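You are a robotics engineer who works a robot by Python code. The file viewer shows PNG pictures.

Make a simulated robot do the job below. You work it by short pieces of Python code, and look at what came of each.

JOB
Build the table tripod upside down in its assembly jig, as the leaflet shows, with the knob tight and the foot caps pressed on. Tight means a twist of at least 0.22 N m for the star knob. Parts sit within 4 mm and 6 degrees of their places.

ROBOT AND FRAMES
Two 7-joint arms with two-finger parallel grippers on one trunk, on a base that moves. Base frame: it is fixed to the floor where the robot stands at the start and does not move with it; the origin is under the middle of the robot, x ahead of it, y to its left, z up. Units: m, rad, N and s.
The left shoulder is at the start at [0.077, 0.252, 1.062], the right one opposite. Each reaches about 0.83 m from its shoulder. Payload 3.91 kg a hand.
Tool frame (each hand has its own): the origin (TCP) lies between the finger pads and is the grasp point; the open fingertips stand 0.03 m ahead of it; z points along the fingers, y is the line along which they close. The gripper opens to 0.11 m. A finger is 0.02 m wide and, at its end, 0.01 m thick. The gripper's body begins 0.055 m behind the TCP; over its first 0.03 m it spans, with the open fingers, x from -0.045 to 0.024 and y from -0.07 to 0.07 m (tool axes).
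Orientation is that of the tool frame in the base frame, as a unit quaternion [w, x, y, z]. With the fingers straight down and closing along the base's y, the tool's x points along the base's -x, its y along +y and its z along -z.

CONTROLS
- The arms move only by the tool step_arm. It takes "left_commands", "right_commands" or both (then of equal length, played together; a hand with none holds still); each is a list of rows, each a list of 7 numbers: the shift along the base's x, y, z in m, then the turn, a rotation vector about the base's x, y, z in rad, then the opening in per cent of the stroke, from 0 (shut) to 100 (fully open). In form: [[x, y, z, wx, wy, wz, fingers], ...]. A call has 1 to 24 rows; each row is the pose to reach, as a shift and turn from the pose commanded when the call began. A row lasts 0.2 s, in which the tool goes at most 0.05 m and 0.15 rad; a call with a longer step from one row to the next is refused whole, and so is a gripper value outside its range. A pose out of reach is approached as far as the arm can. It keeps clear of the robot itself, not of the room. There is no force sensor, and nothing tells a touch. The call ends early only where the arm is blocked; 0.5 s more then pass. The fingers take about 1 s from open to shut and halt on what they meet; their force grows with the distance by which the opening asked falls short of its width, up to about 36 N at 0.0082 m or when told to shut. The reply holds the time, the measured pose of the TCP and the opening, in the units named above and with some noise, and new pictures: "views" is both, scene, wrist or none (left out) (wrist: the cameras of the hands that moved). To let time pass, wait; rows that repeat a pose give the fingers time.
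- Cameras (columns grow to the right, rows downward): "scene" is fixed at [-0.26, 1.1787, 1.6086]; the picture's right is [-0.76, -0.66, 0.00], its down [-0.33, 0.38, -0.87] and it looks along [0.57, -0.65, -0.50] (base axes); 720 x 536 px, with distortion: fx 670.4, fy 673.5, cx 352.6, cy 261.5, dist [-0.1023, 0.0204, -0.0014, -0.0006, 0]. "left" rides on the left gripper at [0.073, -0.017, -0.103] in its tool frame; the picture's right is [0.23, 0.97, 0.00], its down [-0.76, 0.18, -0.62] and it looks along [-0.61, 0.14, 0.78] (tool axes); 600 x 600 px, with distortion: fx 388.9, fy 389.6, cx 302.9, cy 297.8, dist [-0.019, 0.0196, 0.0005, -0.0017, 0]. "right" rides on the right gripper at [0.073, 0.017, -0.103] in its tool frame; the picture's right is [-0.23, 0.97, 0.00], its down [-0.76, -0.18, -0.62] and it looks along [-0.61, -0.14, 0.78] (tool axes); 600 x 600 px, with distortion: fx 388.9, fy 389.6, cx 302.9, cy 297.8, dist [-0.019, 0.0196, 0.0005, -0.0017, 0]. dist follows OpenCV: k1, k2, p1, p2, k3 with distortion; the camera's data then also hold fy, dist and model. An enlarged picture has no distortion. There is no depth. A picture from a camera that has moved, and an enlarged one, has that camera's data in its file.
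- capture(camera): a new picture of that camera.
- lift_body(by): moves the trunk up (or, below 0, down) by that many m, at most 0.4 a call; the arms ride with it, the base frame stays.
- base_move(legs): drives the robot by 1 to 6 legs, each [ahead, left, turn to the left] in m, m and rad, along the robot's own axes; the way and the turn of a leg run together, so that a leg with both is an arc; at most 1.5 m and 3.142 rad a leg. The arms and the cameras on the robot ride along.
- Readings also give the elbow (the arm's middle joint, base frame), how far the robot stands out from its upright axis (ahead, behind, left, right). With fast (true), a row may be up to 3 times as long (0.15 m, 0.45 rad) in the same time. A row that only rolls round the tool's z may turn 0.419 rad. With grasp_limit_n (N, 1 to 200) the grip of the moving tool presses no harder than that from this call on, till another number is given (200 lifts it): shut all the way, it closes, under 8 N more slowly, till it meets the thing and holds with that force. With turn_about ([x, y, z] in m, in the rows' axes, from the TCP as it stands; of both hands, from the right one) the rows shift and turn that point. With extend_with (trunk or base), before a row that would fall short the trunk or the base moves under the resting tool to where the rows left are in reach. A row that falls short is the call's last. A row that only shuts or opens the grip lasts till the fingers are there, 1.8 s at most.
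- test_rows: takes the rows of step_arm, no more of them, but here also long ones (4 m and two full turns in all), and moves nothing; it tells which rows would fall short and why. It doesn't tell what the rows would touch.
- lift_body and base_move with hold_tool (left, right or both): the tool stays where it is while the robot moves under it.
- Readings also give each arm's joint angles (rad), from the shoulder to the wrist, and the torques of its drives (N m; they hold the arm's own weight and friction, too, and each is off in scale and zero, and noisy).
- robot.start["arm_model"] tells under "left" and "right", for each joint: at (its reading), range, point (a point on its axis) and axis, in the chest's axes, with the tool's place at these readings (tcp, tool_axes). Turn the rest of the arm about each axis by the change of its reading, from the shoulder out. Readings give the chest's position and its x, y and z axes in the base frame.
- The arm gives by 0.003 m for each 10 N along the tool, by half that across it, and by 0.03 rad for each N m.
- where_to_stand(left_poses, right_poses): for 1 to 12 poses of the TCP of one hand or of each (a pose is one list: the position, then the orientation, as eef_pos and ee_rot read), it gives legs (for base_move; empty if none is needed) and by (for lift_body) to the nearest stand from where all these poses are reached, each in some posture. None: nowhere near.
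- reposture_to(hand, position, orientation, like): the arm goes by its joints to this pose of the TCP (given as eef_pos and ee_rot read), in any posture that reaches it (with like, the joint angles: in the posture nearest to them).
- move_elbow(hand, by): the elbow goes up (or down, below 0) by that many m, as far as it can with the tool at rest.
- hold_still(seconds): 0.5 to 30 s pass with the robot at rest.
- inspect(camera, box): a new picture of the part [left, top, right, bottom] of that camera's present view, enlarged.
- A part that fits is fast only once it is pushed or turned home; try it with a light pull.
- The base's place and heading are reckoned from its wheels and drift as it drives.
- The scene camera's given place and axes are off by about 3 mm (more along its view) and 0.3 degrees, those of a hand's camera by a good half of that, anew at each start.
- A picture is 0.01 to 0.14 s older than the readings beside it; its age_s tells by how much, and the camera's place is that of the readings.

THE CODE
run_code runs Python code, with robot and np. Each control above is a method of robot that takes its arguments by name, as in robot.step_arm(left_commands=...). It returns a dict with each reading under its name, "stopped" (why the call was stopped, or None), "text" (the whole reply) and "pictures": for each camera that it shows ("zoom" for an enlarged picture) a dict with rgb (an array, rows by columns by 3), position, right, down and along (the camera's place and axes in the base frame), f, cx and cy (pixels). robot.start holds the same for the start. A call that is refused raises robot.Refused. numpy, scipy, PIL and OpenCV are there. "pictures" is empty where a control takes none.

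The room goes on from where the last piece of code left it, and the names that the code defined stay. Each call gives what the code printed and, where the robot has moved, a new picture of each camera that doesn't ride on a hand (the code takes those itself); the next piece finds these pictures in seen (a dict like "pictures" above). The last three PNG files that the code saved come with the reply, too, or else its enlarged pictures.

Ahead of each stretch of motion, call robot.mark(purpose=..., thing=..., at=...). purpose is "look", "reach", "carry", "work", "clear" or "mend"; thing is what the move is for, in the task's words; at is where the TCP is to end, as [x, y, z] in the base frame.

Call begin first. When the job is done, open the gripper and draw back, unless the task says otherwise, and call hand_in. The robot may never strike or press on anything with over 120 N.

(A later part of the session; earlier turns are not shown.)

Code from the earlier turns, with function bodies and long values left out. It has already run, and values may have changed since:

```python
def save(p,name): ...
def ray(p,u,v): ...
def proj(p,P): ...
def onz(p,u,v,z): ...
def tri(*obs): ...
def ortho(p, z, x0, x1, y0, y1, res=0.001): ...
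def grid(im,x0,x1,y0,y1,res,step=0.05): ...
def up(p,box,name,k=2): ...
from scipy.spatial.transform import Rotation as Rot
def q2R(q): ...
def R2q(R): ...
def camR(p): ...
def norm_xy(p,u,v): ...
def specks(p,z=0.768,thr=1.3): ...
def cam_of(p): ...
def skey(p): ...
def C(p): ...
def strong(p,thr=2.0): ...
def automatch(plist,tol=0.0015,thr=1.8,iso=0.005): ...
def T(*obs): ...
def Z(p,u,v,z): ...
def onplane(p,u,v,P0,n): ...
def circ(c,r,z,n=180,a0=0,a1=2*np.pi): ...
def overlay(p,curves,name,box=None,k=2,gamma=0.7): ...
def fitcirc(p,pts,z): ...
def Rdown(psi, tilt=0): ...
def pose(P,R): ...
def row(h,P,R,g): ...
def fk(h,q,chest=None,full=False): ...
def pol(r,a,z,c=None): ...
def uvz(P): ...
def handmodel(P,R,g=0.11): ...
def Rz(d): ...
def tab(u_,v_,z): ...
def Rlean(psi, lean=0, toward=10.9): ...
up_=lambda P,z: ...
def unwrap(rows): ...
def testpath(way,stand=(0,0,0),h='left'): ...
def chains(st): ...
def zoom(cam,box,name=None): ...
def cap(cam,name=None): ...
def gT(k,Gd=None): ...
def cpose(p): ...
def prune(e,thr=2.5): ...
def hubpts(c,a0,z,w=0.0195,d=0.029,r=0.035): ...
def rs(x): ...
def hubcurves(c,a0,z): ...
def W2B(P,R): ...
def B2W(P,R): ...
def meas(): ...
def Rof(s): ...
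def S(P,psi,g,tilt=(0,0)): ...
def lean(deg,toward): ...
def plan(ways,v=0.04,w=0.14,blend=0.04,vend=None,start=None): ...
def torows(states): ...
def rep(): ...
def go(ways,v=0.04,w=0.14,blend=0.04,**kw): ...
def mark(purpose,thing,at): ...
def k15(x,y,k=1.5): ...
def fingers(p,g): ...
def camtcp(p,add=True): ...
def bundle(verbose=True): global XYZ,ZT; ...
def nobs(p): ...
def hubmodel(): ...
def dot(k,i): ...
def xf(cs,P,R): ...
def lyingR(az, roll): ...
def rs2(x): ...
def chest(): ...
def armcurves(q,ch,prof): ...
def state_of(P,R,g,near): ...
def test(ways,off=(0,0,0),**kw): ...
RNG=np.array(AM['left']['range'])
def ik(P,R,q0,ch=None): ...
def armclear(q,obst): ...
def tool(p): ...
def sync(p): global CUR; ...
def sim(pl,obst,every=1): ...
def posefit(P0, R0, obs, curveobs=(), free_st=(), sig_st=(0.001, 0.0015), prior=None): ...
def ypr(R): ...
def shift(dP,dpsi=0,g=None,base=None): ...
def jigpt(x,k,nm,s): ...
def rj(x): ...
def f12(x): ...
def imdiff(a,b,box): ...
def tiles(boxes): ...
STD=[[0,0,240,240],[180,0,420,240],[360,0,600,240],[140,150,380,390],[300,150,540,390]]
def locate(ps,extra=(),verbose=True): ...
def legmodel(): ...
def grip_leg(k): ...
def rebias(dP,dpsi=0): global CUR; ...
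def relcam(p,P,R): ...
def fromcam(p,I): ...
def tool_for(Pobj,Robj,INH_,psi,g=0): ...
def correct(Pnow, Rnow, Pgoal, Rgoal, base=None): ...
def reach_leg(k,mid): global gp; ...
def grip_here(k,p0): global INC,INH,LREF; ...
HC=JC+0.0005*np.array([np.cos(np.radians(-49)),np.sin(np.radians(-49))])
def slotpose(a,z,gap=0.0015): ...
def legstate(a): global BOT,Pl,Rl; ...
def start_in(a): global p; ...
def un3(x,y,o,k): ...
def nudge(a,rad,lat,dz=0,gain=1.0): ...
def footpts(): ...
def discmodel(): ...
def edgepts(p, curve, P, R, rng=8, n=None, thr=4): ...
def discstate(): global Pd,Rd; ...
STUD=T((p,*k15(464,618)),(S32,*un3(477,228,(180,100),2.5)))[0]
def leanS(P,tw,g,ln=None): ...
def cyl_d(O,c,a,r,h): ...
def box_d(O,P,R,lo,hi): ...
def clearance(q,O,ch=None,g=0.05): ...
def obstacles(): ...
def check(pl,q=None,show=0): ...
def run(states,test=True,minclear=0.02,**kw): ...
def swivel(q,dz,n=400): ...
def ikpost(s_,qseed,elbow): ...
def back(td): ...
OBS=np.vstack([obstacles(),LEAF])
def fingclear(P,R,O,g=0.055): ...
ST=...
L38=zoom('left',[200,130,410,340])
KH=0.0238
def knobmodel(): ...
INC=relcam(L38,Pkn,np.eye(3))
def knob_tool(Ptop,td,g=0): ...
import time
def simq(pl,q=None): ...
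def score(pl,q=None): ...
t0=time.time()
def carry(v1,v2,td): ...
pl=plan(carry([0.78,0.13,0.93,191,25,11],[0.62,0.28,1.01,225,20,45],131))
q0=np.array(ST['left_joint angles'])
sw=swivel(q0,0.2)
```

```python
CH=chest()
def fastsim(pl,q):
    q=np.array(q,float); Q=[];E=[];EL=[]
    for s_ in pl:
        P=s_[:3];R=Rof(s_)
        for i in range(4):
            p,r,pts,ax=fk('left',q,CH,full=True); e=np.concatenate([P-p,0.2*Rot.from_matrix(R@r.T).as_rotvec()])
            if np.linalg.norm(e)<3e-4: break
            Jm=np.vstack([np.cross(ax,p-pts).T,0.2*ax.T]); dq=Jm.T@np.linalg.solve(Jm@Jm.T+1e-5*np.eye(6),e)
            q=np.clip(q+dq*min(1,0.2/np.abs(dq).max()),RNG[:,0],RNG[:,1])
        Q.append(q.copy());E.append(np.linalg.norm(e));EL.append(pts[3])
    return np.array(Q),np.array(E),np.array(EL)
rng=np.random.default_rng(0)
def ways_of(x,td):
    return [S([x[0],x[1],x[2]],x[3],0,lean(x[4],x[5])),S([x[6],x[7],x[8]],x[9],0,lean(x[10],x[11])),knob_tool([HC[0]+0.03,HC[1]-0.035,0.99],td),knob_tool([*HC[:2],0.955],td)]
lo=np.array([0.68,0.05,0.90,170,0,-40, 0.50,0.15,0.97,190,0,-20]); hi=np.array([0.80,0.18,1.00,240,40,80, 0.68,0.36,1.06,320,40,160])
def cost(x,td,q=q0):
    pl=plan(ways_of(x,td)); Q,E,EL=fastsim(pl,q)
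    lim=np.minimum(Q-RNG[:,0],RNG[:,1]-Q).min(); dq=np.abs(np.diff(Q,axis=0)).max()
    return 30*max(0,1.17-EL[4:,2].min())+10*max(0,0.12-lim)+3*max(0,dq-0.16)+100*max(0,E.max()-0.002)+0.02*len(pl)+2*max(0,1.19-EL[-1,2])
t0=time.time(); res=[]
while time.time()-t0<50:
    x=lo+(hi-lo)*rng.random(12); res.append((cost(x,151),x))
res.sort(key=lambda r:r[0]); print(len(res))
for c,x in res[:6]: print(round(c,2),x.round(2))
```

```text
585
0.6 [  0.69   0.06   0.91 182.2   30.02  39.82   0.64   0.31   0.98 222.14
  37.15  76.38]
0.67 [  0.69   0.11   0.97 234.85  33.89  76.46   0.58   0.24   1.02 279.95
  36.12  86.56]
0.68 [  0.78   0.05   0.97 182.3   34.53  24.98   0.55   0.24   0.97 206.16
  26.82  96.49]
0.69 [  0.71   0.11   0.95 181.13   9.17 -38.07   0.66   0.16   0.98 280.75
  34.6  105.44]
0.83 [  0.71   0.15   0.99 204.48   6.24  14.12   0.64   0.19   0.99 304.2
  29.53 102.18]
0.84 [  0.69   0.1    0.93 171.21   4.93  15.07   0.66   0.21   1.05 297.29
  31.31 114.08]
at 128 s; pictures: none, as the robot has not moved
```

```python
def ways2(p1,t1,p2,t2,td):
    return [knob_tool(p1,t1),knob_tool(p2,t2),knob_tool([HC[0]+0.035,HC[1]-0.04,0.985],td),knob_tool([*HC[:2],0.955],td)]
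for args in [([0.75,0.12,0.92],20,[0.60,0.26,0.99],80,151),([0.75,0.12,0.92],30,[0.60,0.26,0.99],95,151),([0.76,0.12,0.92],25,[0.62,0.24,0.98],85,161),([0.76,0.12,0.92],25,[0.62,0.24,0.98],75,141),([0.76,0.12,0.92],25,[0.62,0.24,0.98],75,131)]:
    pl=plan(ways2(*args)); sc=score(pl); print(args,{k:np.round(v,3) for k,v in sc.items()})
```

```text
([0.75, 0.12, 0.92], 20, [0.6, 0.26, 0.99], 80, 151) {'n': np.int64(26), 'e': np.float64(0.0), 'clr': np.float64(0.06), 'el': np.float64(1.13), 'fc': np.float64(0.062), 'lim': np.float64(0.074), 'dq': np.float64(0.189), 'q6': np.float64(0.656), 'qend': array([ 1.15 ,  2.155, -1.025,  1.618, -1.431,  1.801,  2.582]), 'elend': np.float64(1.203)}
([0.75, 0.12, 0.92], 30, [0.6, 0.26, 0.99], 95, 151) {'n': np.int64(25), 'e': np.float64(0.0), 'clr': np.float64(0.06), 'el': np.float64(1.129), 'fc': np.float64(0.062), 'lim': np.float64(0.051), 'dq': np.float64(0.178), 'q6': np.float64(0.67), 'qend': array([ 1.129,  2.162, -1.022,  1.618, -1.419,  1.786,  2.579]), 'elend': np.float64(1.207)}
([0.76, 0.12, 0.92], 25, [0.62, 0.24, 0.98], 85, 161) {'n': np.int64(26), 'e': np.float64(0.0), 'clr': np.float64(0.062), 'el': np.float64(1.13), 'fc': np.float64(0.062), 'lim': np.float64(0.049), 'dq': np.float64(0.181), 'q6': np.float64(0.666), 'qend': array([ 1.1  ,  2.127, -1.011,  1.514, -1.343,  1.838,  2.671]), 'elend': np.float64(1.2)}
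([0.76, 0.12, 0.92], 25, [0.62, 0.24, 0.98], 75, 141) {'n': np.int64(24), 'e': np.float64(0.0), 'clr': np.float64(0.061), 'el': np.float64(1.129), 'fc': np.float64(0.062), 'lim': np.float64(0.112), 'dq': np.float64(0.176), 'q6': np.float64(0.665), 'qend': array([ 1.17 ,  2.198, -1.04 ,  1.72 , -1.497,  1.734,  2.486]), 'elend': np.float64(1.212)}
([0.76, 0.12, 0.92], 25, [0.62, 0.24, 0.98], 75, 131) {'n': np.int64(22), 'e': np.float64(0.0), 'clr': np.float64(0.063), 'el': np.float64(1.13), 'fc': np.float64(0.061), 'lim': np.float64(0.128), 'dq': np.float64(0.208), 'q6': np.float64(0.666), 'qend': array([ 1.215,  2.238, -1.065,  1.818, -1.575,  1.674,  2.389]), 'elend': np.float64(1.216)}
at 128 s; pictures: none, as the robot has not moved
```

```python
TD=141
ways=[knob_tool([0.76,0.12,0.92],25),knob_tool([0.62,0.24,0.98],75),knob_tool([HC[0]+0.035,HC[1]-0.04,0.985],TD),knob_tool([*HC[:2],0.955],TD)]
pl=plan(ways); w_,e_,qe=check(pl,show=2); print(w_,e_)
pl2=[knob_tool([*HC[:2],0.93],t) for t in np.arange(TD,50,-7.5)]
print(check(np.array(pl2),q=qe,show=1)[:2])
print([round(fingclear(s_[:3],Rof(s_),OBS,0.036),3) for s_ in pl])
print(robot.test_rows(left_commands=torows(pl))['text'])
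```

```text
[0.847 0.117 0.843] [-0.62  2.37  0.56  1.18 -1.69  0.66  1.22] 0.0 0.063 hand [0.48 0.2  1.13]
[0.789 0.115 0.895] [-0.36  2.31  0.47  1.5  -1.82  0.87  1.49] 0.0 0.082 hand [0.45 0.23 1.18]
[0.734 0.127 0.937] [-0.16  2.25  0.42  1.7  -1.8   1.09  1.67] 0.0 0.089 hand [0.42 0.26 1.21]
[0.7   0.156 0.953] [-0.05  2.21  0.38  1.77 -1.74  1.25  1.81] 0.0 0.105 hand [0.4  0.28 1.21]
[0.666 0.186 0.969] [ 0.06  2.18  0.33  1.82 -1.69  1.41  1.96] 0.0 0.121 hand [0.39 0.29 1.22]
[0.631 0.215 0.984] [ 0.16  2.15  0.26  1.87 -1.66  1.57  2.12] 0.0 0.134 hand [0.37 0.31 1.22]
[0.596 0.255 0.991] [ 0.34  2.06  0.14  1.9  -1.64  1.7   2.25] 0.0 0.143 hand [0.35 0.34 1.21]
[0.56  0.3   0.992] [ 0.62  1.95 -0.07  1.9  -1.63  1.84  2.33] 0.0 0.141 upper [0.31 0.37 1.18]
[0.525 0.344 0.993] [ 0.92  1.95 -0.38  1.87 -1.59  1.9   2.41] 0.0 0.143 upper [0.28 0.39 1.18]
[0.489 0.389 0.994] [ 1.04  2.05 -0.6   1.82 -1.51  1.88  2.48] 0.0 0.128 hand [0.25 0.39 1.19]
[0.454 0.434 0.995] [ 1.08  2.12 -0.76  1.74 -1.47  1.87  2.54] 0.0 0.098 hand [0.23 0.39 1.21]
[0.412 0.483 0.973] [ 1.15  2.19 -0.99  1.72 -1.49  1.77  2.5 ] 0.0 0.061 hand [0.21 0.39 1.21]
[0.404 0.493 0.966] [ 1.17  2.2  -1.04  1.72 -1.5   1.73  2.49] 0.0 0.061 hand [0.2  0.39 1.21]
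(0.061, 'hand', 23, array([0.2 , 0.39, 1.21])) 0.0
[0.404 0.493 0.941] [ 1.17  2.17 -1.09  1.73 -1.52  1.69  2.52] 0.0 0.049 hand [0.21 0.39 1.2 ]
[0.403 0.492 0.941] [ 1.19  2.2  -1.1   1.8  -1.57  1.63  2.45] 0.0 0.054 hand [0.2  0.39 1.21]
[0.401 0.491 0.941] [ 1.21  2.24 -1.12  1.88 -1.62  1.58  2.38] 0.0 0.053 hand [0.19 0.39 1.21]
[0.4   0.49  0.941] [ 1.23  2.27 -1.15  1.94 -1.68  1.51  2.31] 0.0 0.049 hand [0.18 0.39 1.22]
[0.398 0.489 0.941] [ 1.25  2.31 -1.17  2.01 -1.74  1.45  2.23] 0.0 0.049 hand [0.16 0.38 1.23]
[0.397 0.488 0.941] [ 1.28  2.36 -1.2   2.06 -1.79  1.37  2.15] 0.0 0.049 hand [0.15 0.38 1.23]
[0.395 0.488 0.941] [ 1.31  2.4  -1.24  2.11 -1.85  1.3   2.06] 0.0 0.046 hand [0.13 0.38 1.23]
[0.394 0.488 0.941] [ 1.34  2.44 -1.28  2.16 -1.9   1.21  1.97] 0.0 0.042 hand [0.12 0.37 1.23]
[0.392 0.488 0.941] [ 1.37  2.48 -1.31  2.19 -1.95  1.13  1.86] 0.0 0.042 hand [0.1  0.37 1.24]
[0.39  0.488 0.941] [ 1.4   2.53 -1.35  2.21 -1.98  1.03  1.75] 0.0 0.042 hand [0.09 0.36 1.23]
[0.389 0.489 0.941] [ 1.45  2.57 -1.39  2.23 -2.    0.94  1.61] 0.0012 0.041 hand [0.07 0.36 1.23]
[0.387 0.489 0.941] [ 1.6   2.57 -1.43  2.23 -2.01  0.94  1.4 ] 0.0139 0.036 hand [0.05 0.37 1.2 ]
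[0.386 0.49  0.941] [ 1.78  2.57 -1.46  2.22 -1.98  0.97  1.15] 0.0255 0.036 hand [0.03 0.38 1.15]
((0.036, 'hand', 12, array([0.03, 0.38, 1.15])), 0.0255)
[np.float64(0.076), np.float64(0.103), np.float64(0.115), np.float64(0.106), np.float64(0.095), np.float64(0.084), np.float64(0.075), np.float64(0.072), np.float64(0.073), np.float64(0.08), np.float64(0.089), np.float64(0.097), np.float64(0.106), np.float64(0.12), np.float64(0.14), np.float64(0.148), np.float64(0.126), np.float64(0.108), np.float64(0.093), np.float64(0.083), np.float64(0.081), np.float64(0.077), np.float64(0.069), np.float64(0.062)]
every row is in reach
at 128 s; pictures: scene
```

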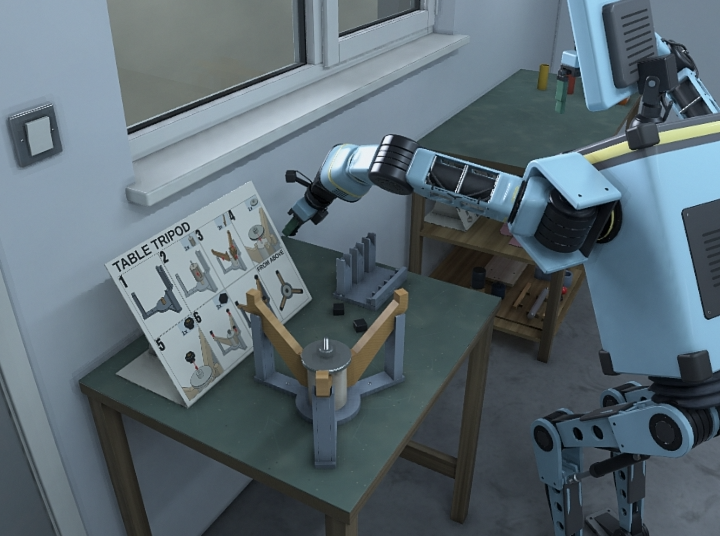

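```python
PV=np.array([HC[0]-0.043*np.cos(np.radians(TD)),HC[1]-0.043*np.sin(np.radians(TD)),0.965])
ways=[knob_tool([0.76,0.12,0.92],25),knob_tool([0.62,0.24,0.98],75),knob_tool([0.475,0.425,0.985],TD-8),knob_tool(PV,TD)]
pl=plan(ways); o=simq(pl); print(len(pl),score(pl))
k=12
mark('carry','star knob',knob_tool([*HC[:2],0.937],TD)[:3])
print(pl[k-1].round(3),o[k-1][0].round(2),o[k-1][3])
ok=run(pl[:k])
print(ok,np.round(ST['left_joint angles'],2),ST.get('left_elbow'))
L40=zoom('left',[200,130,410,340]); print(imdiff(L38,L40,[235,255,370,390]))
L40f=cap('left','L40f.png')
print(check(pl[k:],show=2)[:2])
```

```text
23 {'n': 23, 'e': np.float64(9.781244386001157e-06), 'clr': np.float64(0.058745831487093114), 'el': np.float64(1.1295558287008671), 'fc': np.float64(0.06381070775797587), 'lim': np.float64(0.07909736800728795), 'dq': np.float64(0.1769036437860636), 'q6': np.float64(0.6649273419506092), 'qend': array([ 1.0843,  2.1307, -0.8801,  1.6858, -1.473 ,  1.8171,  2.5433]), 'elend': np.float64(1.2054416808910435)}
[  0.613   0.234   0.99  256.695  35.907  -8.502   0.   ] [ 0.24  2.12  0.21  1.89 -1.64  1.64  2.2 ] 1.2195520299286298
t 131.1 meas [  0.6123   0.2344   0.9903 256.6332  35.9403  -8.4224   0.0351] err mm [-1.1  0.1  0.5] deg [-0.06  0.03  0.08] 
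 q [0.25, 2.122, 0.199, 1.885, -1.641, 1.644, 2.194] tau [9.78, 11.78, 7.96, -3.36, -0.48, 0.16, -0.09] elbow [0.3544, 0.3174, 1.2168] chest z 1.0694
True [ 0.25  2.12  0.2   1.88 -1.64  1.64  2.19] [0.3544, 0.3174, 1.2168]
(0, 1, 0.62)
[0.598 0.255 0.991] [ 0.34  2.07  0.14  1.89 -1.63  1.7   2.24] 0.0 0.143 hand [0.35 0.33 1.21]
[0.568 0.298 0.992] [ 0.55  1.98 -0.03  1.87 -1.61  1.82  2.33] 0.0 0.147 upper [0.32 0.36 1.19]
[0.537 0.341 0.994] [ 0.78  1.95 -0.26  1.82 -1.59  1.9   2.41] 0.0 0.142 upper [0.3  0.38 1.18]
[0.507 0.383 0.995] [ 0.91  2.01 -0.47  1.76 -1.53  1.92  2.49] 0.0 0.143 hand [0.28 0.38 1.19]
[0.468 0.433 0.989] [ 1.01  2.08 -0.71  1.7  -1.49  1.88  2.55] 0.0 0.095 hand [0.25 0.38 1.2 ]
[0.437 0.466 0.976] [ 1.08  2.14 -0.88  1.68 -1.47  1.81  2.54] 0.0 0.059 hand [0.23 0.38 1.21]
((0.059, 'hand', 10, array([0.23, 0.38, 1.21])), 0.0)
at 131 s; pictures: scene, L40f.png
```

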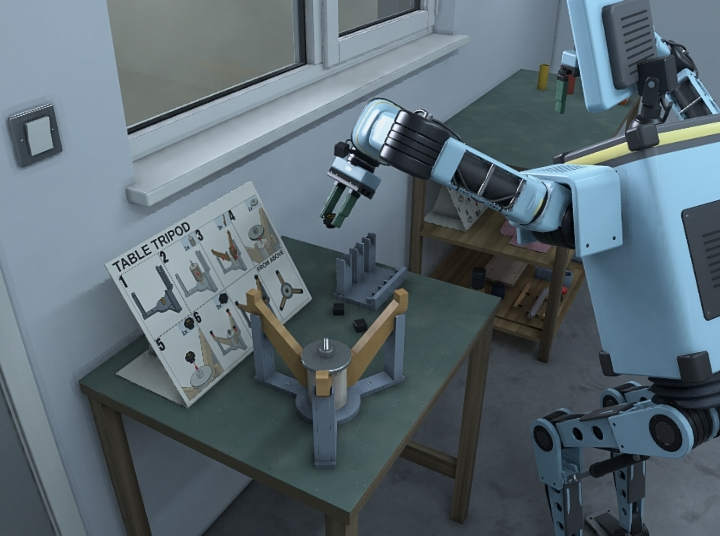

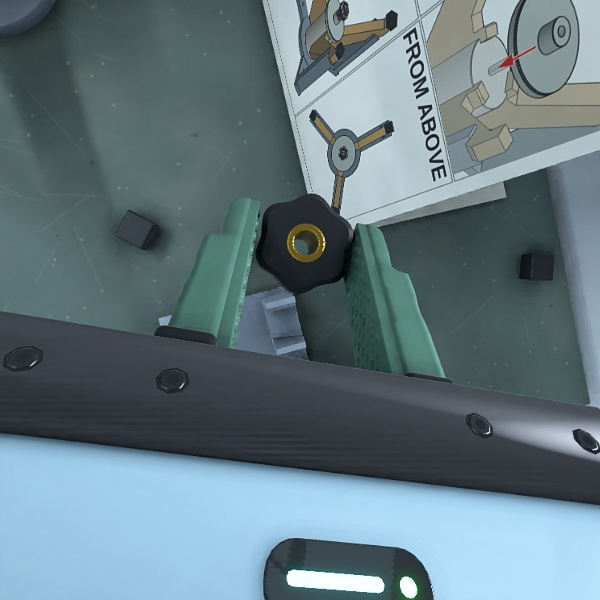

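```python
L40c1=zoom('left',[87,180,187,280],'L40c1.png'); L40c3=zoom('left',[487,216,587,316],'L40c3.png')
L40t=tiles([[0,20,240,260],[60,100,260,300]])
ok=run(pl[k:])
L41f=cap('left','L41f.png')
L41=zoom('left',[200,130,410,340]); print(imdiff(L38,L41,[235,255,370,390]))
```

```text
t 133.7 meas [  0.438    0.4638   0.979  320.8885  24.0301  29.5627   0.0351] err mm [ 0.9 -2.1  3.4] deg [-0.01  0.22 -0.02] 
 q [0.84, 2.26, -0.855, 1.691, -1.311, 1.623, 2.512] tau [2.65, 15.79, 6.18, -3.84, -0.42, 0.28, -0.11] elbow [0.2409, 0.3571, 1.2476] chest z 1.0702
(0, 1, 0.45)
at 134 s; pictures: scene, L40c1.png, L40c3.png, L41f.png
```

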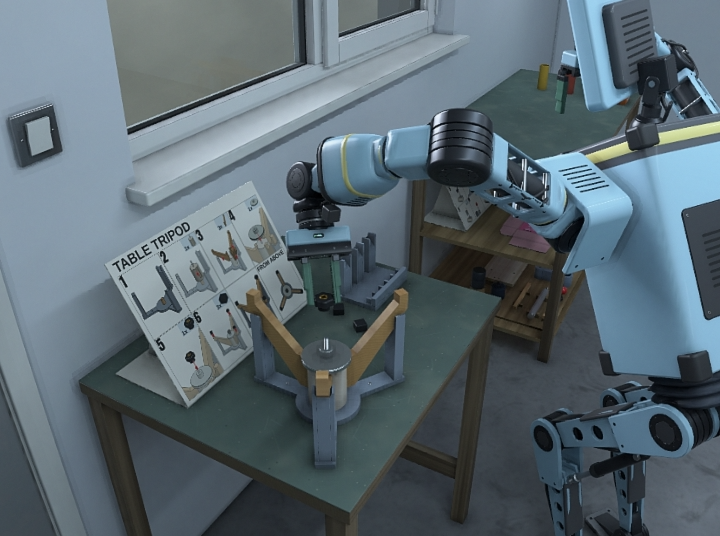

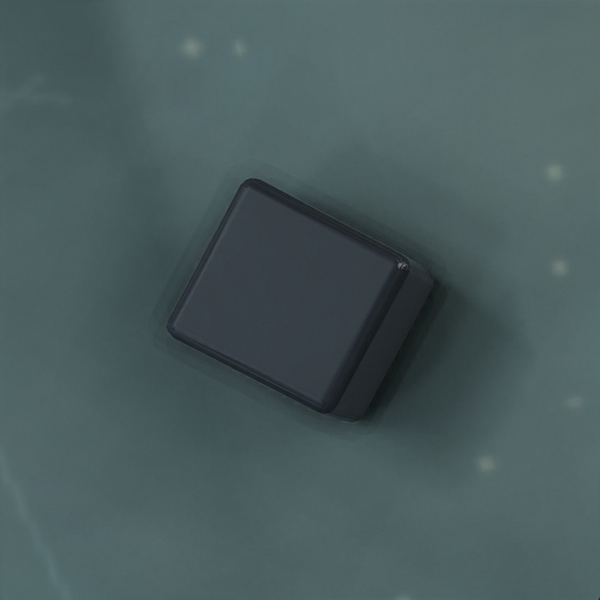

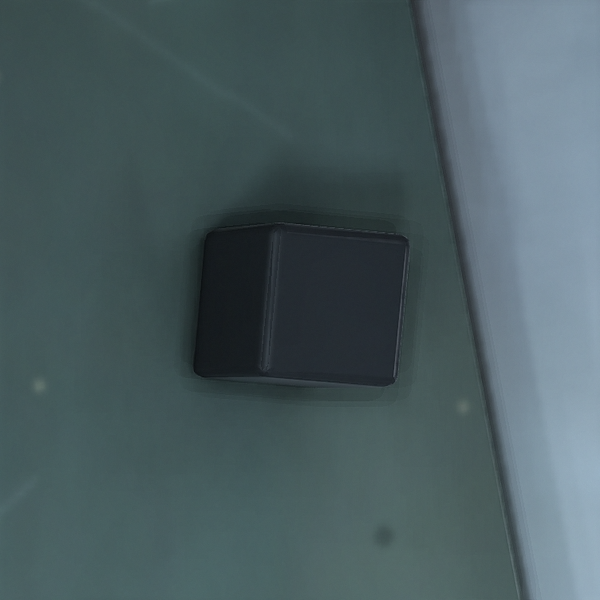

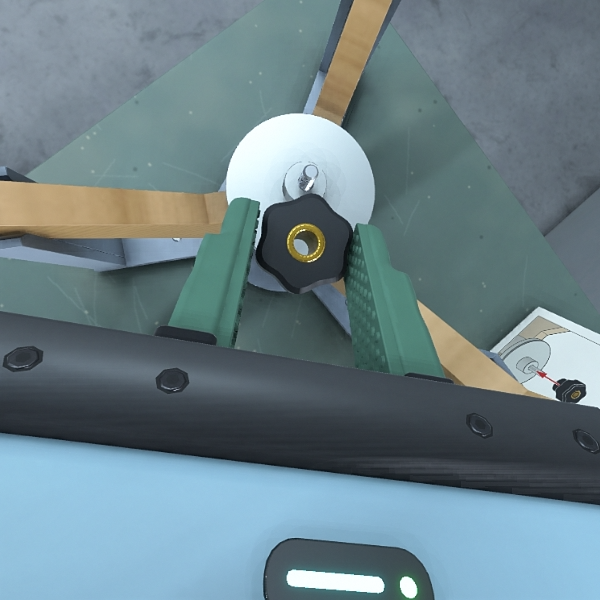

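```python
tl=tiles([[0,20,240,260],[140,0,380,240],[330,40,570,280],[20,200,220,400],[380,150,600,370]])
locate(tl)
L41s=zoom('left',[260,130,360,230],'L41s.png')
L41k=zoom('left',[215,105,395,305],'L41k.png')
Pk,Rk=fromcam(L41k,INC); print(Pk,ypr(Rk))
print(STUD)
overlay(L41k,[circ(STUD[:2],0.004,0.9128),circ(STUD[:2],0.012,0.8906)]+discmodel_at if False else [circ(STUD[:2],0.004,0.9128),circ(STUD[:2],0.012,0.8906)]+[c@Rk.T+Pk for c in knobmodel()],'ov.png',k=1.5 if False else 2)
```

```text
located: n 30 + 0 rms 0.4 corr mm [ 0.3 -0.2 -0.1] sd [0.43 0.36 0.2 ] 
 tool [  0.4352   0.4642   0.979  320.9414  24.1018  29.4993   0.    ] cmd [  0.437    0.4658   0.9756 320.8997  23.8083  29.579    0.    ]
[0.4251 0.4719 0.9684] [129.86  -0.08  -0.3 ]
[0.3932 0.5004 0.9128]
at 134 s; pictures: L41s.png, L41k.png, ov.png
```

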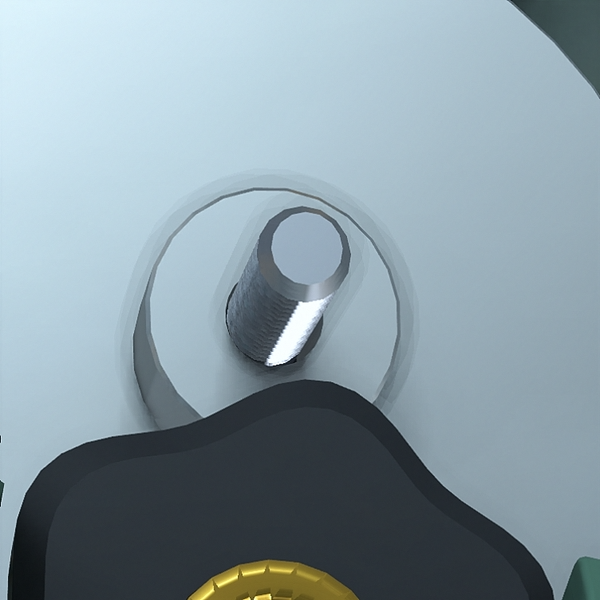

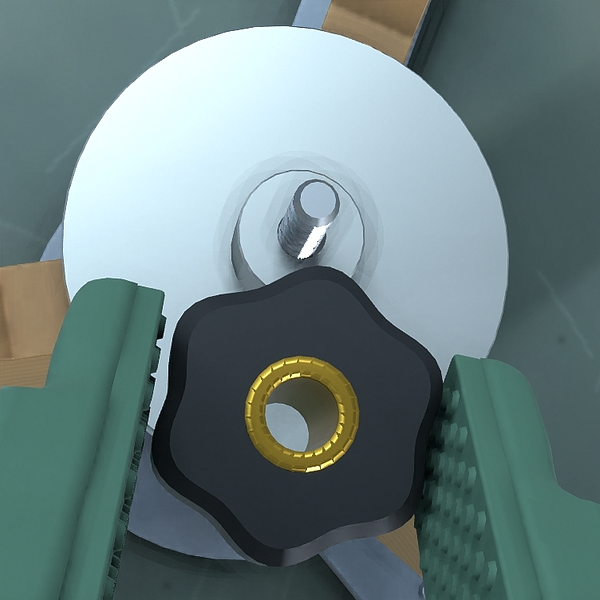

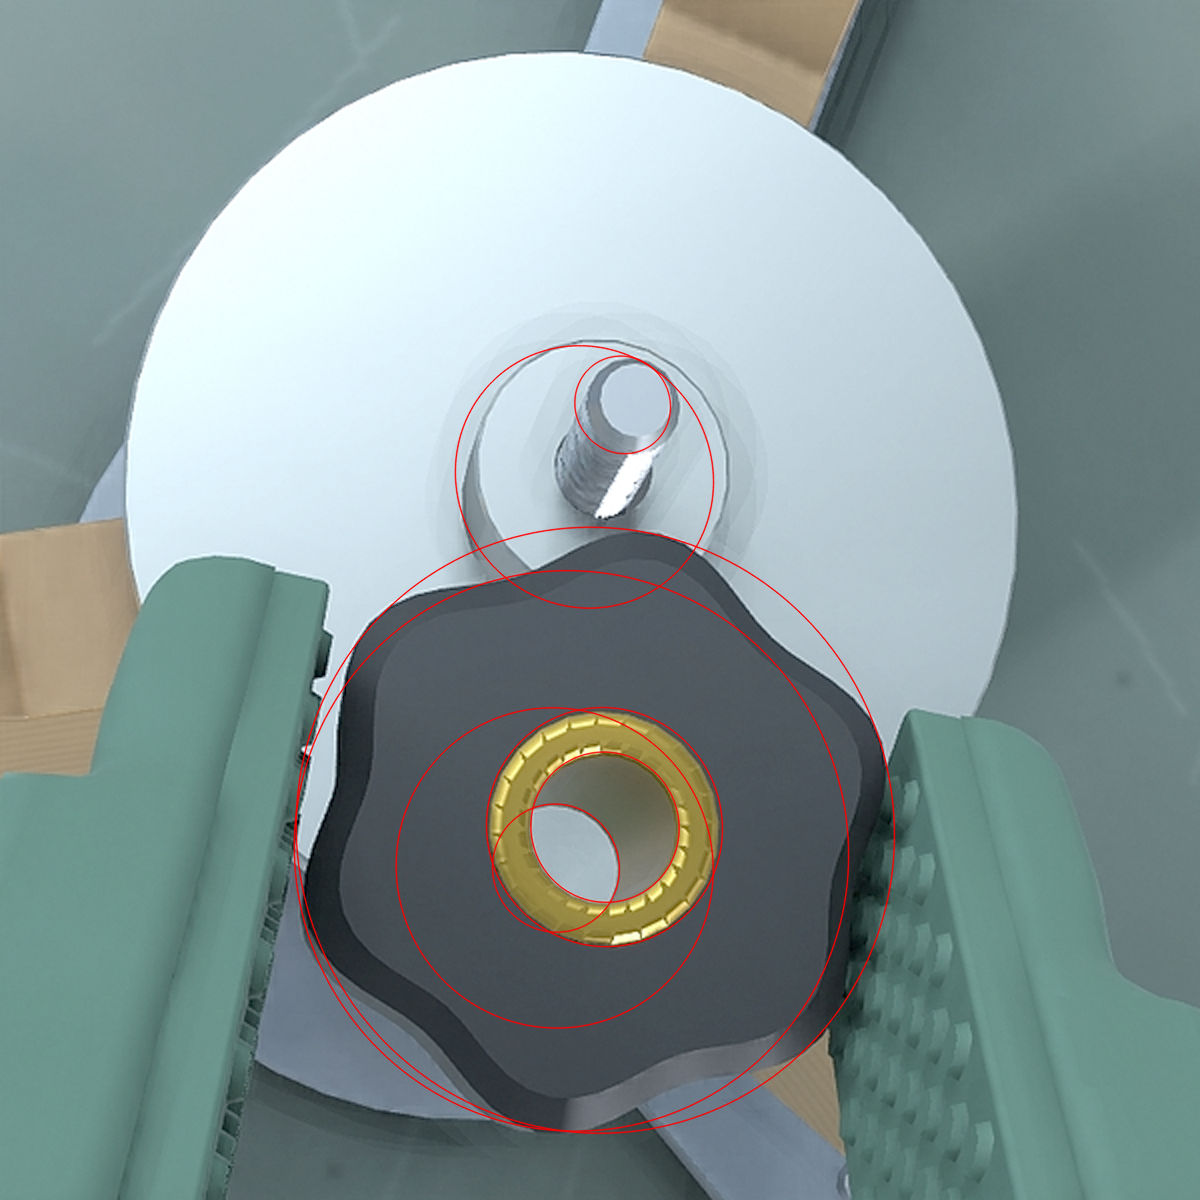

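```python
print('top',Z(L41s,307,247,0.9128),'chamfer ring',Z(L41s,303.5,253.5,0.912))
boss=[(262,188),(205,205),(165,245),(150,300),(157,360),(330,205),(375,240),(396,285),(398,340),(385,395)]
print(fitcirc(L41s,boss,0.8906))
disc=[(290,26),(200,42),(120,100),(75,180),(63,260),(380,45),(450,105),(495,180),(508,260),(497,335)]
print(fitcirc(L41k,disc,0.8766))
Ss=zoom('scene',[280,275,370,385],'Ss.png')
st=Z(L41s,307,247,0.9128)
overlay(Ss,[circ(st[:2],0.003,0.9128),circ(st[:2],0.012,0.8906),circ(st[:2],0.0447,0.8766)]+[c@Rk.T+Pk for c in knobmodel()],'ov.png',k=2)
```

```text
top [0.3933 0.5016 0.9128] chamfer ring [0.3935 0.5014 0.912 ]
(array([0.3935, 0.5023, 0.0119]), array([ 0.0001,  0.0001,  0.0001, -0.0002, -0.0001, -0.0001,  0.0001,
       -0.0001, -0.0003,  0.0004]))
(array([0.3934, 0.5027, 0.044 ]), array([-0.    , -0.0002, -0.0004, -0.0002,  0.0005,  0.0008, -0.0002,
       -0.0001, -0.0003,  0.0001]))
at 134 s; pictures: Ss.png, ov.png
```

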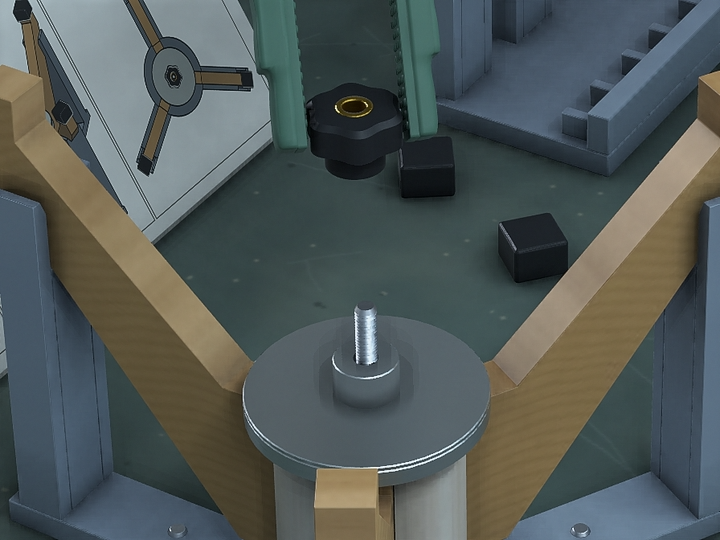

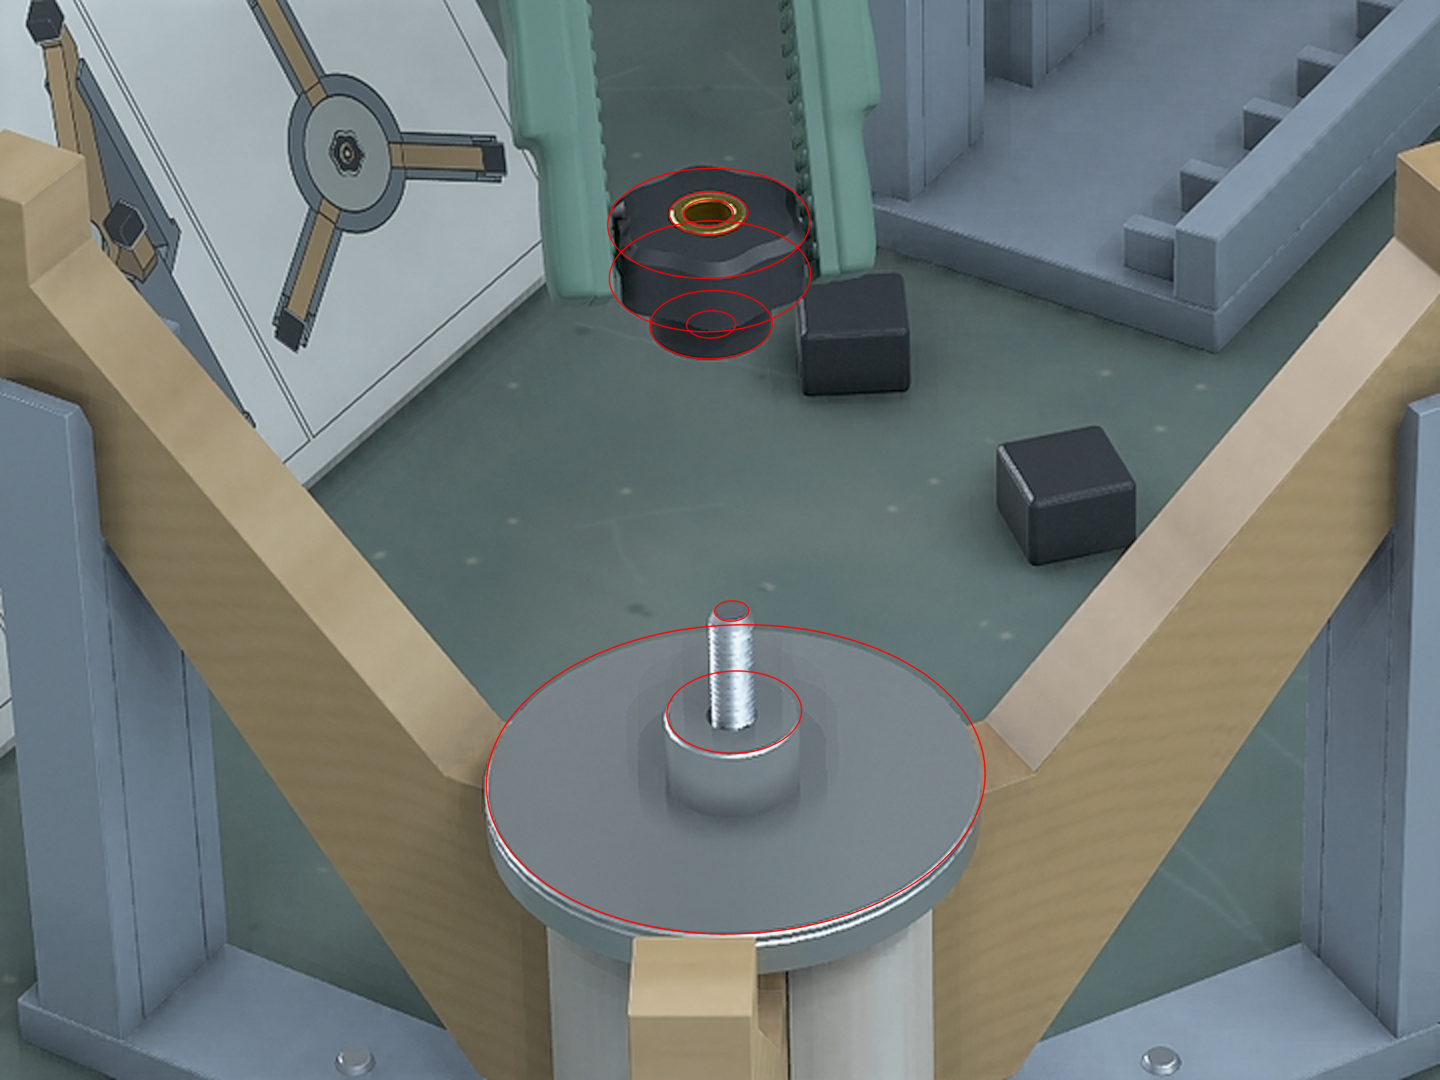

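```python
STUD=np.array([0.3933,0.5016,0.9128])
goal=knob_tool(STUD+[0.0005,0.0005,KH+0.003],TD)
via=knob_tool(STUD+[0.006,-0.005,KH+0.014],TD)
pl=plan([via,goal],v=0.016,blend=0.012); print(len(pl),check(pl)[:2])
ok=run(pl)
tl=tiles([[0,20,240,260],[140,0,380,240],[330,40,570,280],[20,200,220,400],[380,150,600,370]])
locate(tl)
L42=zoom('left',[266,202,346,282],'L42.png')
Pk,Rk=fromcam(L42,INC); print('knob top',Pk,ypr(Rk),'bottom-stud mm',((Pk-Rk[:,2]*KH-STUD)*1000).round(1))
overlay(L42,[circ(STUD[:2],0.003,0.9128),circ(STUD[:2],0.004,0.912)]+[c@Rk.T+Pk for c in knobmodel()[2:4]],'ov.png',k=1)
Ss=zoom('scene',[295,300,355,380],'Ss.png')
```

```text
5 ((0.053, 'hand', 4, array([0.23, 0.36, 1.25])), 0.0)
t 135.2 meas [  0.4039   0.4953   0.9509 320.8885  24.1382  29.521    0.0351] err mm [-0.1  0.8  0.7] deg [-0.01  0.33 -0.06] 
 q [0.904, 2.272, -1.033, 1.719, -1.354, 1.504, 2.473] tau [1.4, 15.37, 6.13, -4.05, -0.36, 0.31, -0.07] elbow [0.2274, 0.3601, 1.2469] chest z 1.0702
located: n 35 + 0 rms 0.48 corr mm [-0.3 -0.2  0.2] sd [0.36 0.35 0.16] 
 tool [  0.4026   0.4958   0.951  320.8618  24.1466  29.4393   0.    ] cmd [  0.404    0.4945   0.9502 320.8997  23.8083  29.579    0.    ]
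knob top [0.3924 0.5035 0.9404] [129.77  -0.11  -0.3 ] bottom-stud mm [-0.8  2.   3.8]
at 135 s; pictures: scene, L42.png, ov.png, Ss.png
```

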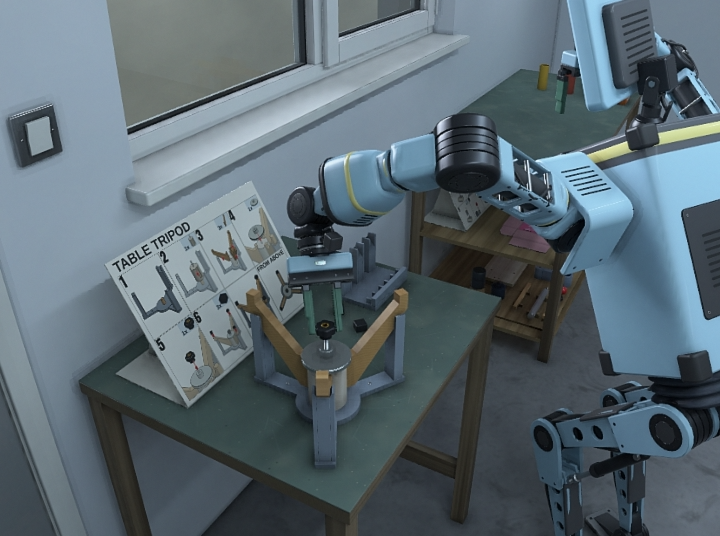

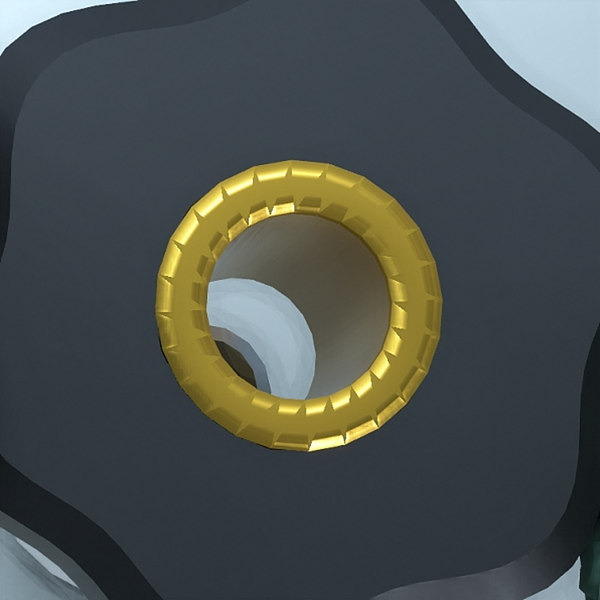

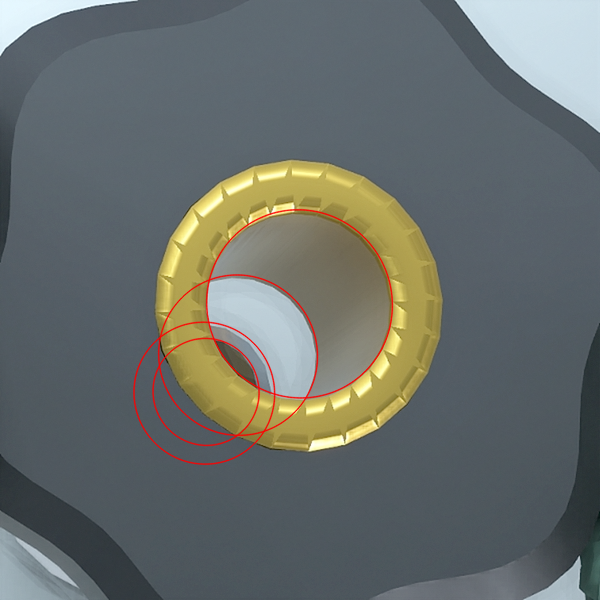

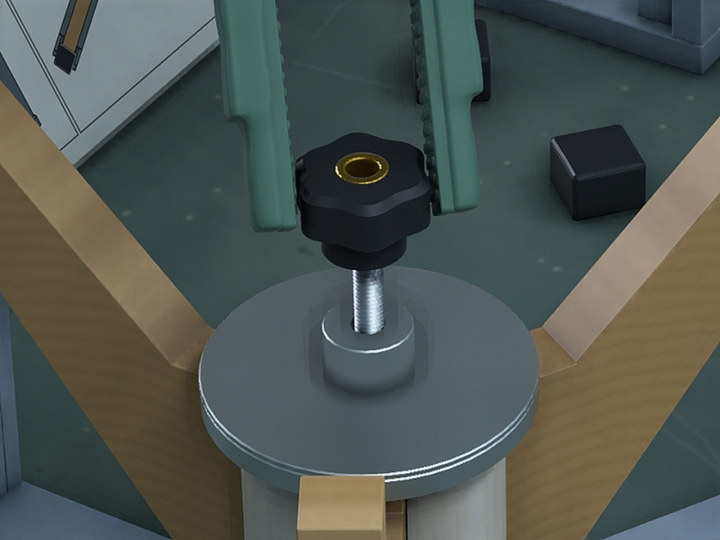

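```python
def kn(name='L43'):
    tl=tiles([[0,20,240,260],[140,0,380,240],[330,40,570,280],[20,200,220,400],[380,150,600,370]])
    locate(tl)
    p=zoom('left',[266,202,346,282])
    Pk,Rk=fromcam(p,INC); print('knob top',Pk,ypr(Rk),'bottom-stud mm',((Pk-Rk[:,2]*KH-STUD)*1000).round(1))
    overlay(p,[circ(STUD[:2],0.003,0.9128),circ(STUD[:2],0.004,0.912)]+[c@Rk.T+Pk for c in knobmodel()[2:4]],'ov.png',k=1)
    return p,Pk,Rk
d=np.array([0,-0.001,-0.002])
ok=run([shift(d*0.5),shift(d)])
L43,Pk,Rk=kn()
```

```text
t 136.0 meas [  0.4028   0.4947   0.9488 320.8885  24.1382  29.521    0.0351] err mm [-1.2  1.2  0.6] deg [-0.01  0.33 -0.06] 
 q [0.904, 2.272, -1.038, 1.721, -1.356, 1.499, 2.475] tau [1.69, 15.11, 6.02, -4.27, -0.35, 0.28, -0.14] elbow [0.2268, 0.3612, 1.2474] chest z 1.0702
located: n 34 + 0 rms 0.34 corr mm [-0.  -0.5 -1. ] sd [0.34 0.34 0.15] 
 tool [  0.4015   0.4962   0.9489 320.8813  24.1504  29.5181   0.    ] cmd [  0.404    0.4935   0.9482 320.8997  23.8083  29.579    0.    ]
knob top [0.3913 0.5039 0.9383] [129.8   -0.04  -0.32] bottom-stud mm [-2.   2.5  1.7]
at 136 s; pictures: scene, ov.png
```

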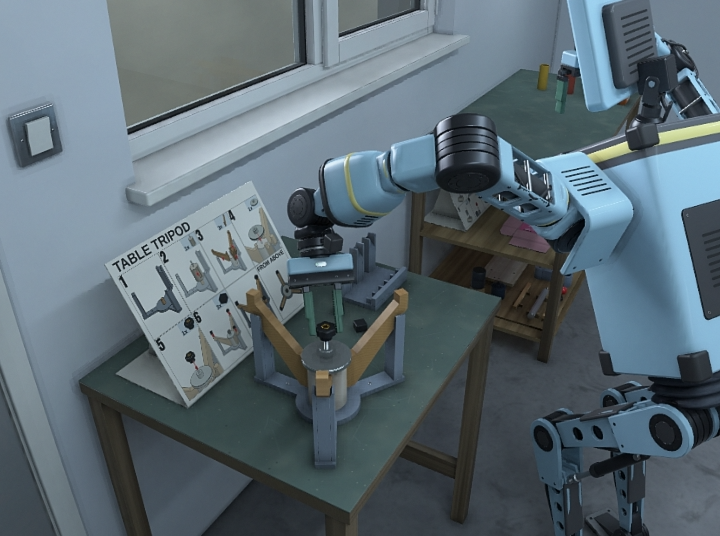

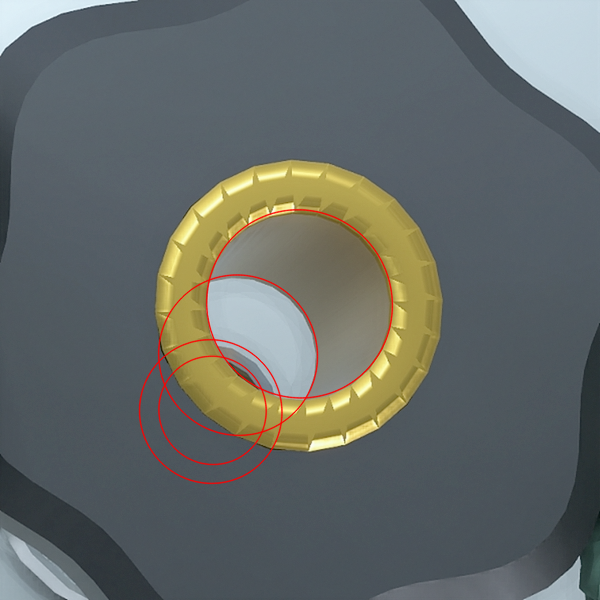

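```python
d=np.array([0.0019,-0.0023,-0.0004])
ok=run([shift(d*0.5),shift(d)])
L44,Pk,Rk=kn()
```

```text
t 136.7 meas [  0.4063   0.4925   0.9486 320.8885  24.1382  29.521    0.0351] err mm [0.4 1.3 0.8] deg [-0.01  0.33 -0.06] 
 q [0.918, 2.258, -1.03, 1.719, -1.367, 1.52, 2.484] tau [0.87, 16.07, 6.72, -3.78, -0.42, 0.33, -0.05] elbow [0.2284, 0.3642, 1.2418] chest z 1.0703
located: n 33 + 0 rms 0.44 corr mm [ 0.8 -0.6  0.4] sd [0.38 0.33 0.15] 
 tool [  0.4045   0.4941   0.9486 320.9154  24.111   29.5367   0.    ] cmd [  0.4059   0.4912   0.9478 320.8997  23.8083  29.579    0.    ]
knob top [0.3943 0.5018 0.9379] [129.84  -0.04  -0.3 ] bottom-stud mm [1.  0.3 1.3]
at 137 s; pictures: scene, ov.png
```

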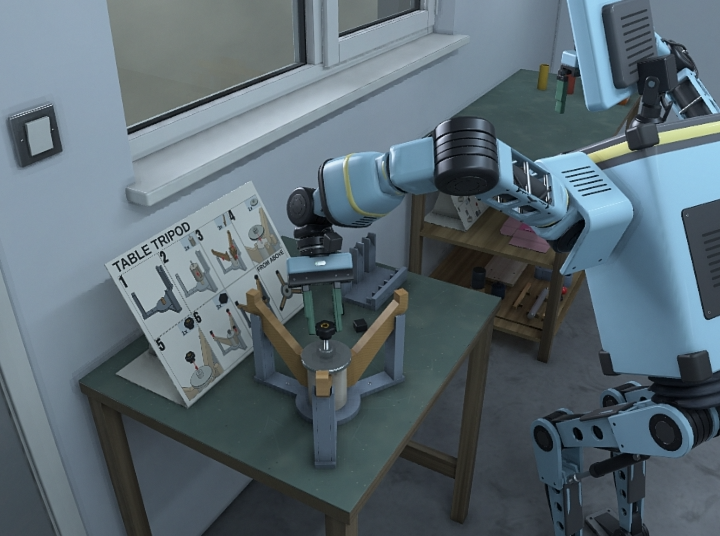

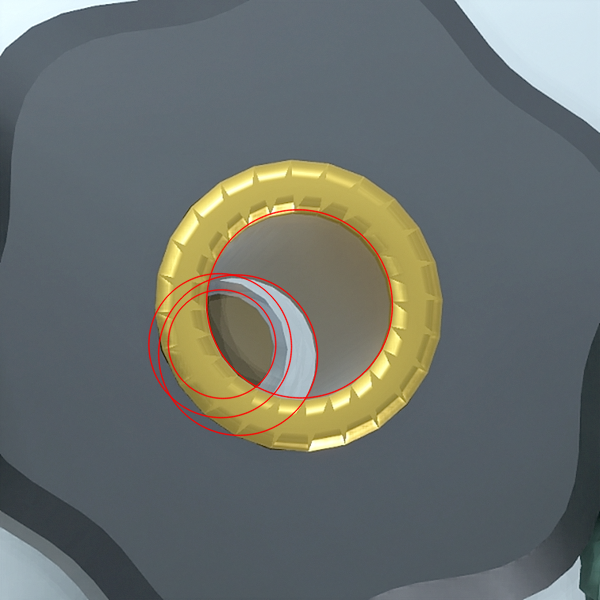

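```python
d=np.array([-0.0004,-0.0003,-0.004])
ok=run([shift(d*0.33),shift(d*0.66),shift(d)])
L45,Pk,Rk=kn()
Ss=zoom('scene',[295,300,355,380],'Ss.png')
```

```text
t 137.5 meas [  0.4058   0.4917   0.9421 320.8885  24.1382  29.521    0.0351] err mm [ 0.3  0.8 -1.7] deg [-0.01  0.33 -0.06] 
 q [0.916, 2.255, -1.035, 1.726, -1.37, 1.51, 2.492] tau [0.93, 15.2, 6.13, -3.94, -0.32, 0.35, -0.09] elbow [0.2274, 0.363, 1.2429] chest z 1.0703
located: n 38 + 0 rms 0.43 corr mm [ 0.4 -1.9 -0.1] sd [0.35 0.37 0.15] 
 tool [  0.4038   0.4936   0.9442 320.8793  24.1021  29.491    0.    ] cmd [  0.4055   0.4909   0.9438 320.8997  23.8083  29.579    0.    ]
knob top [0.3936 0.5012 0.9336] [129.81  -0.07  -0.27] bottom-stud mm [ 0.4 -0.2 -3. ]
at 138 s; pictures: scene, ov.png, Ss.png
```

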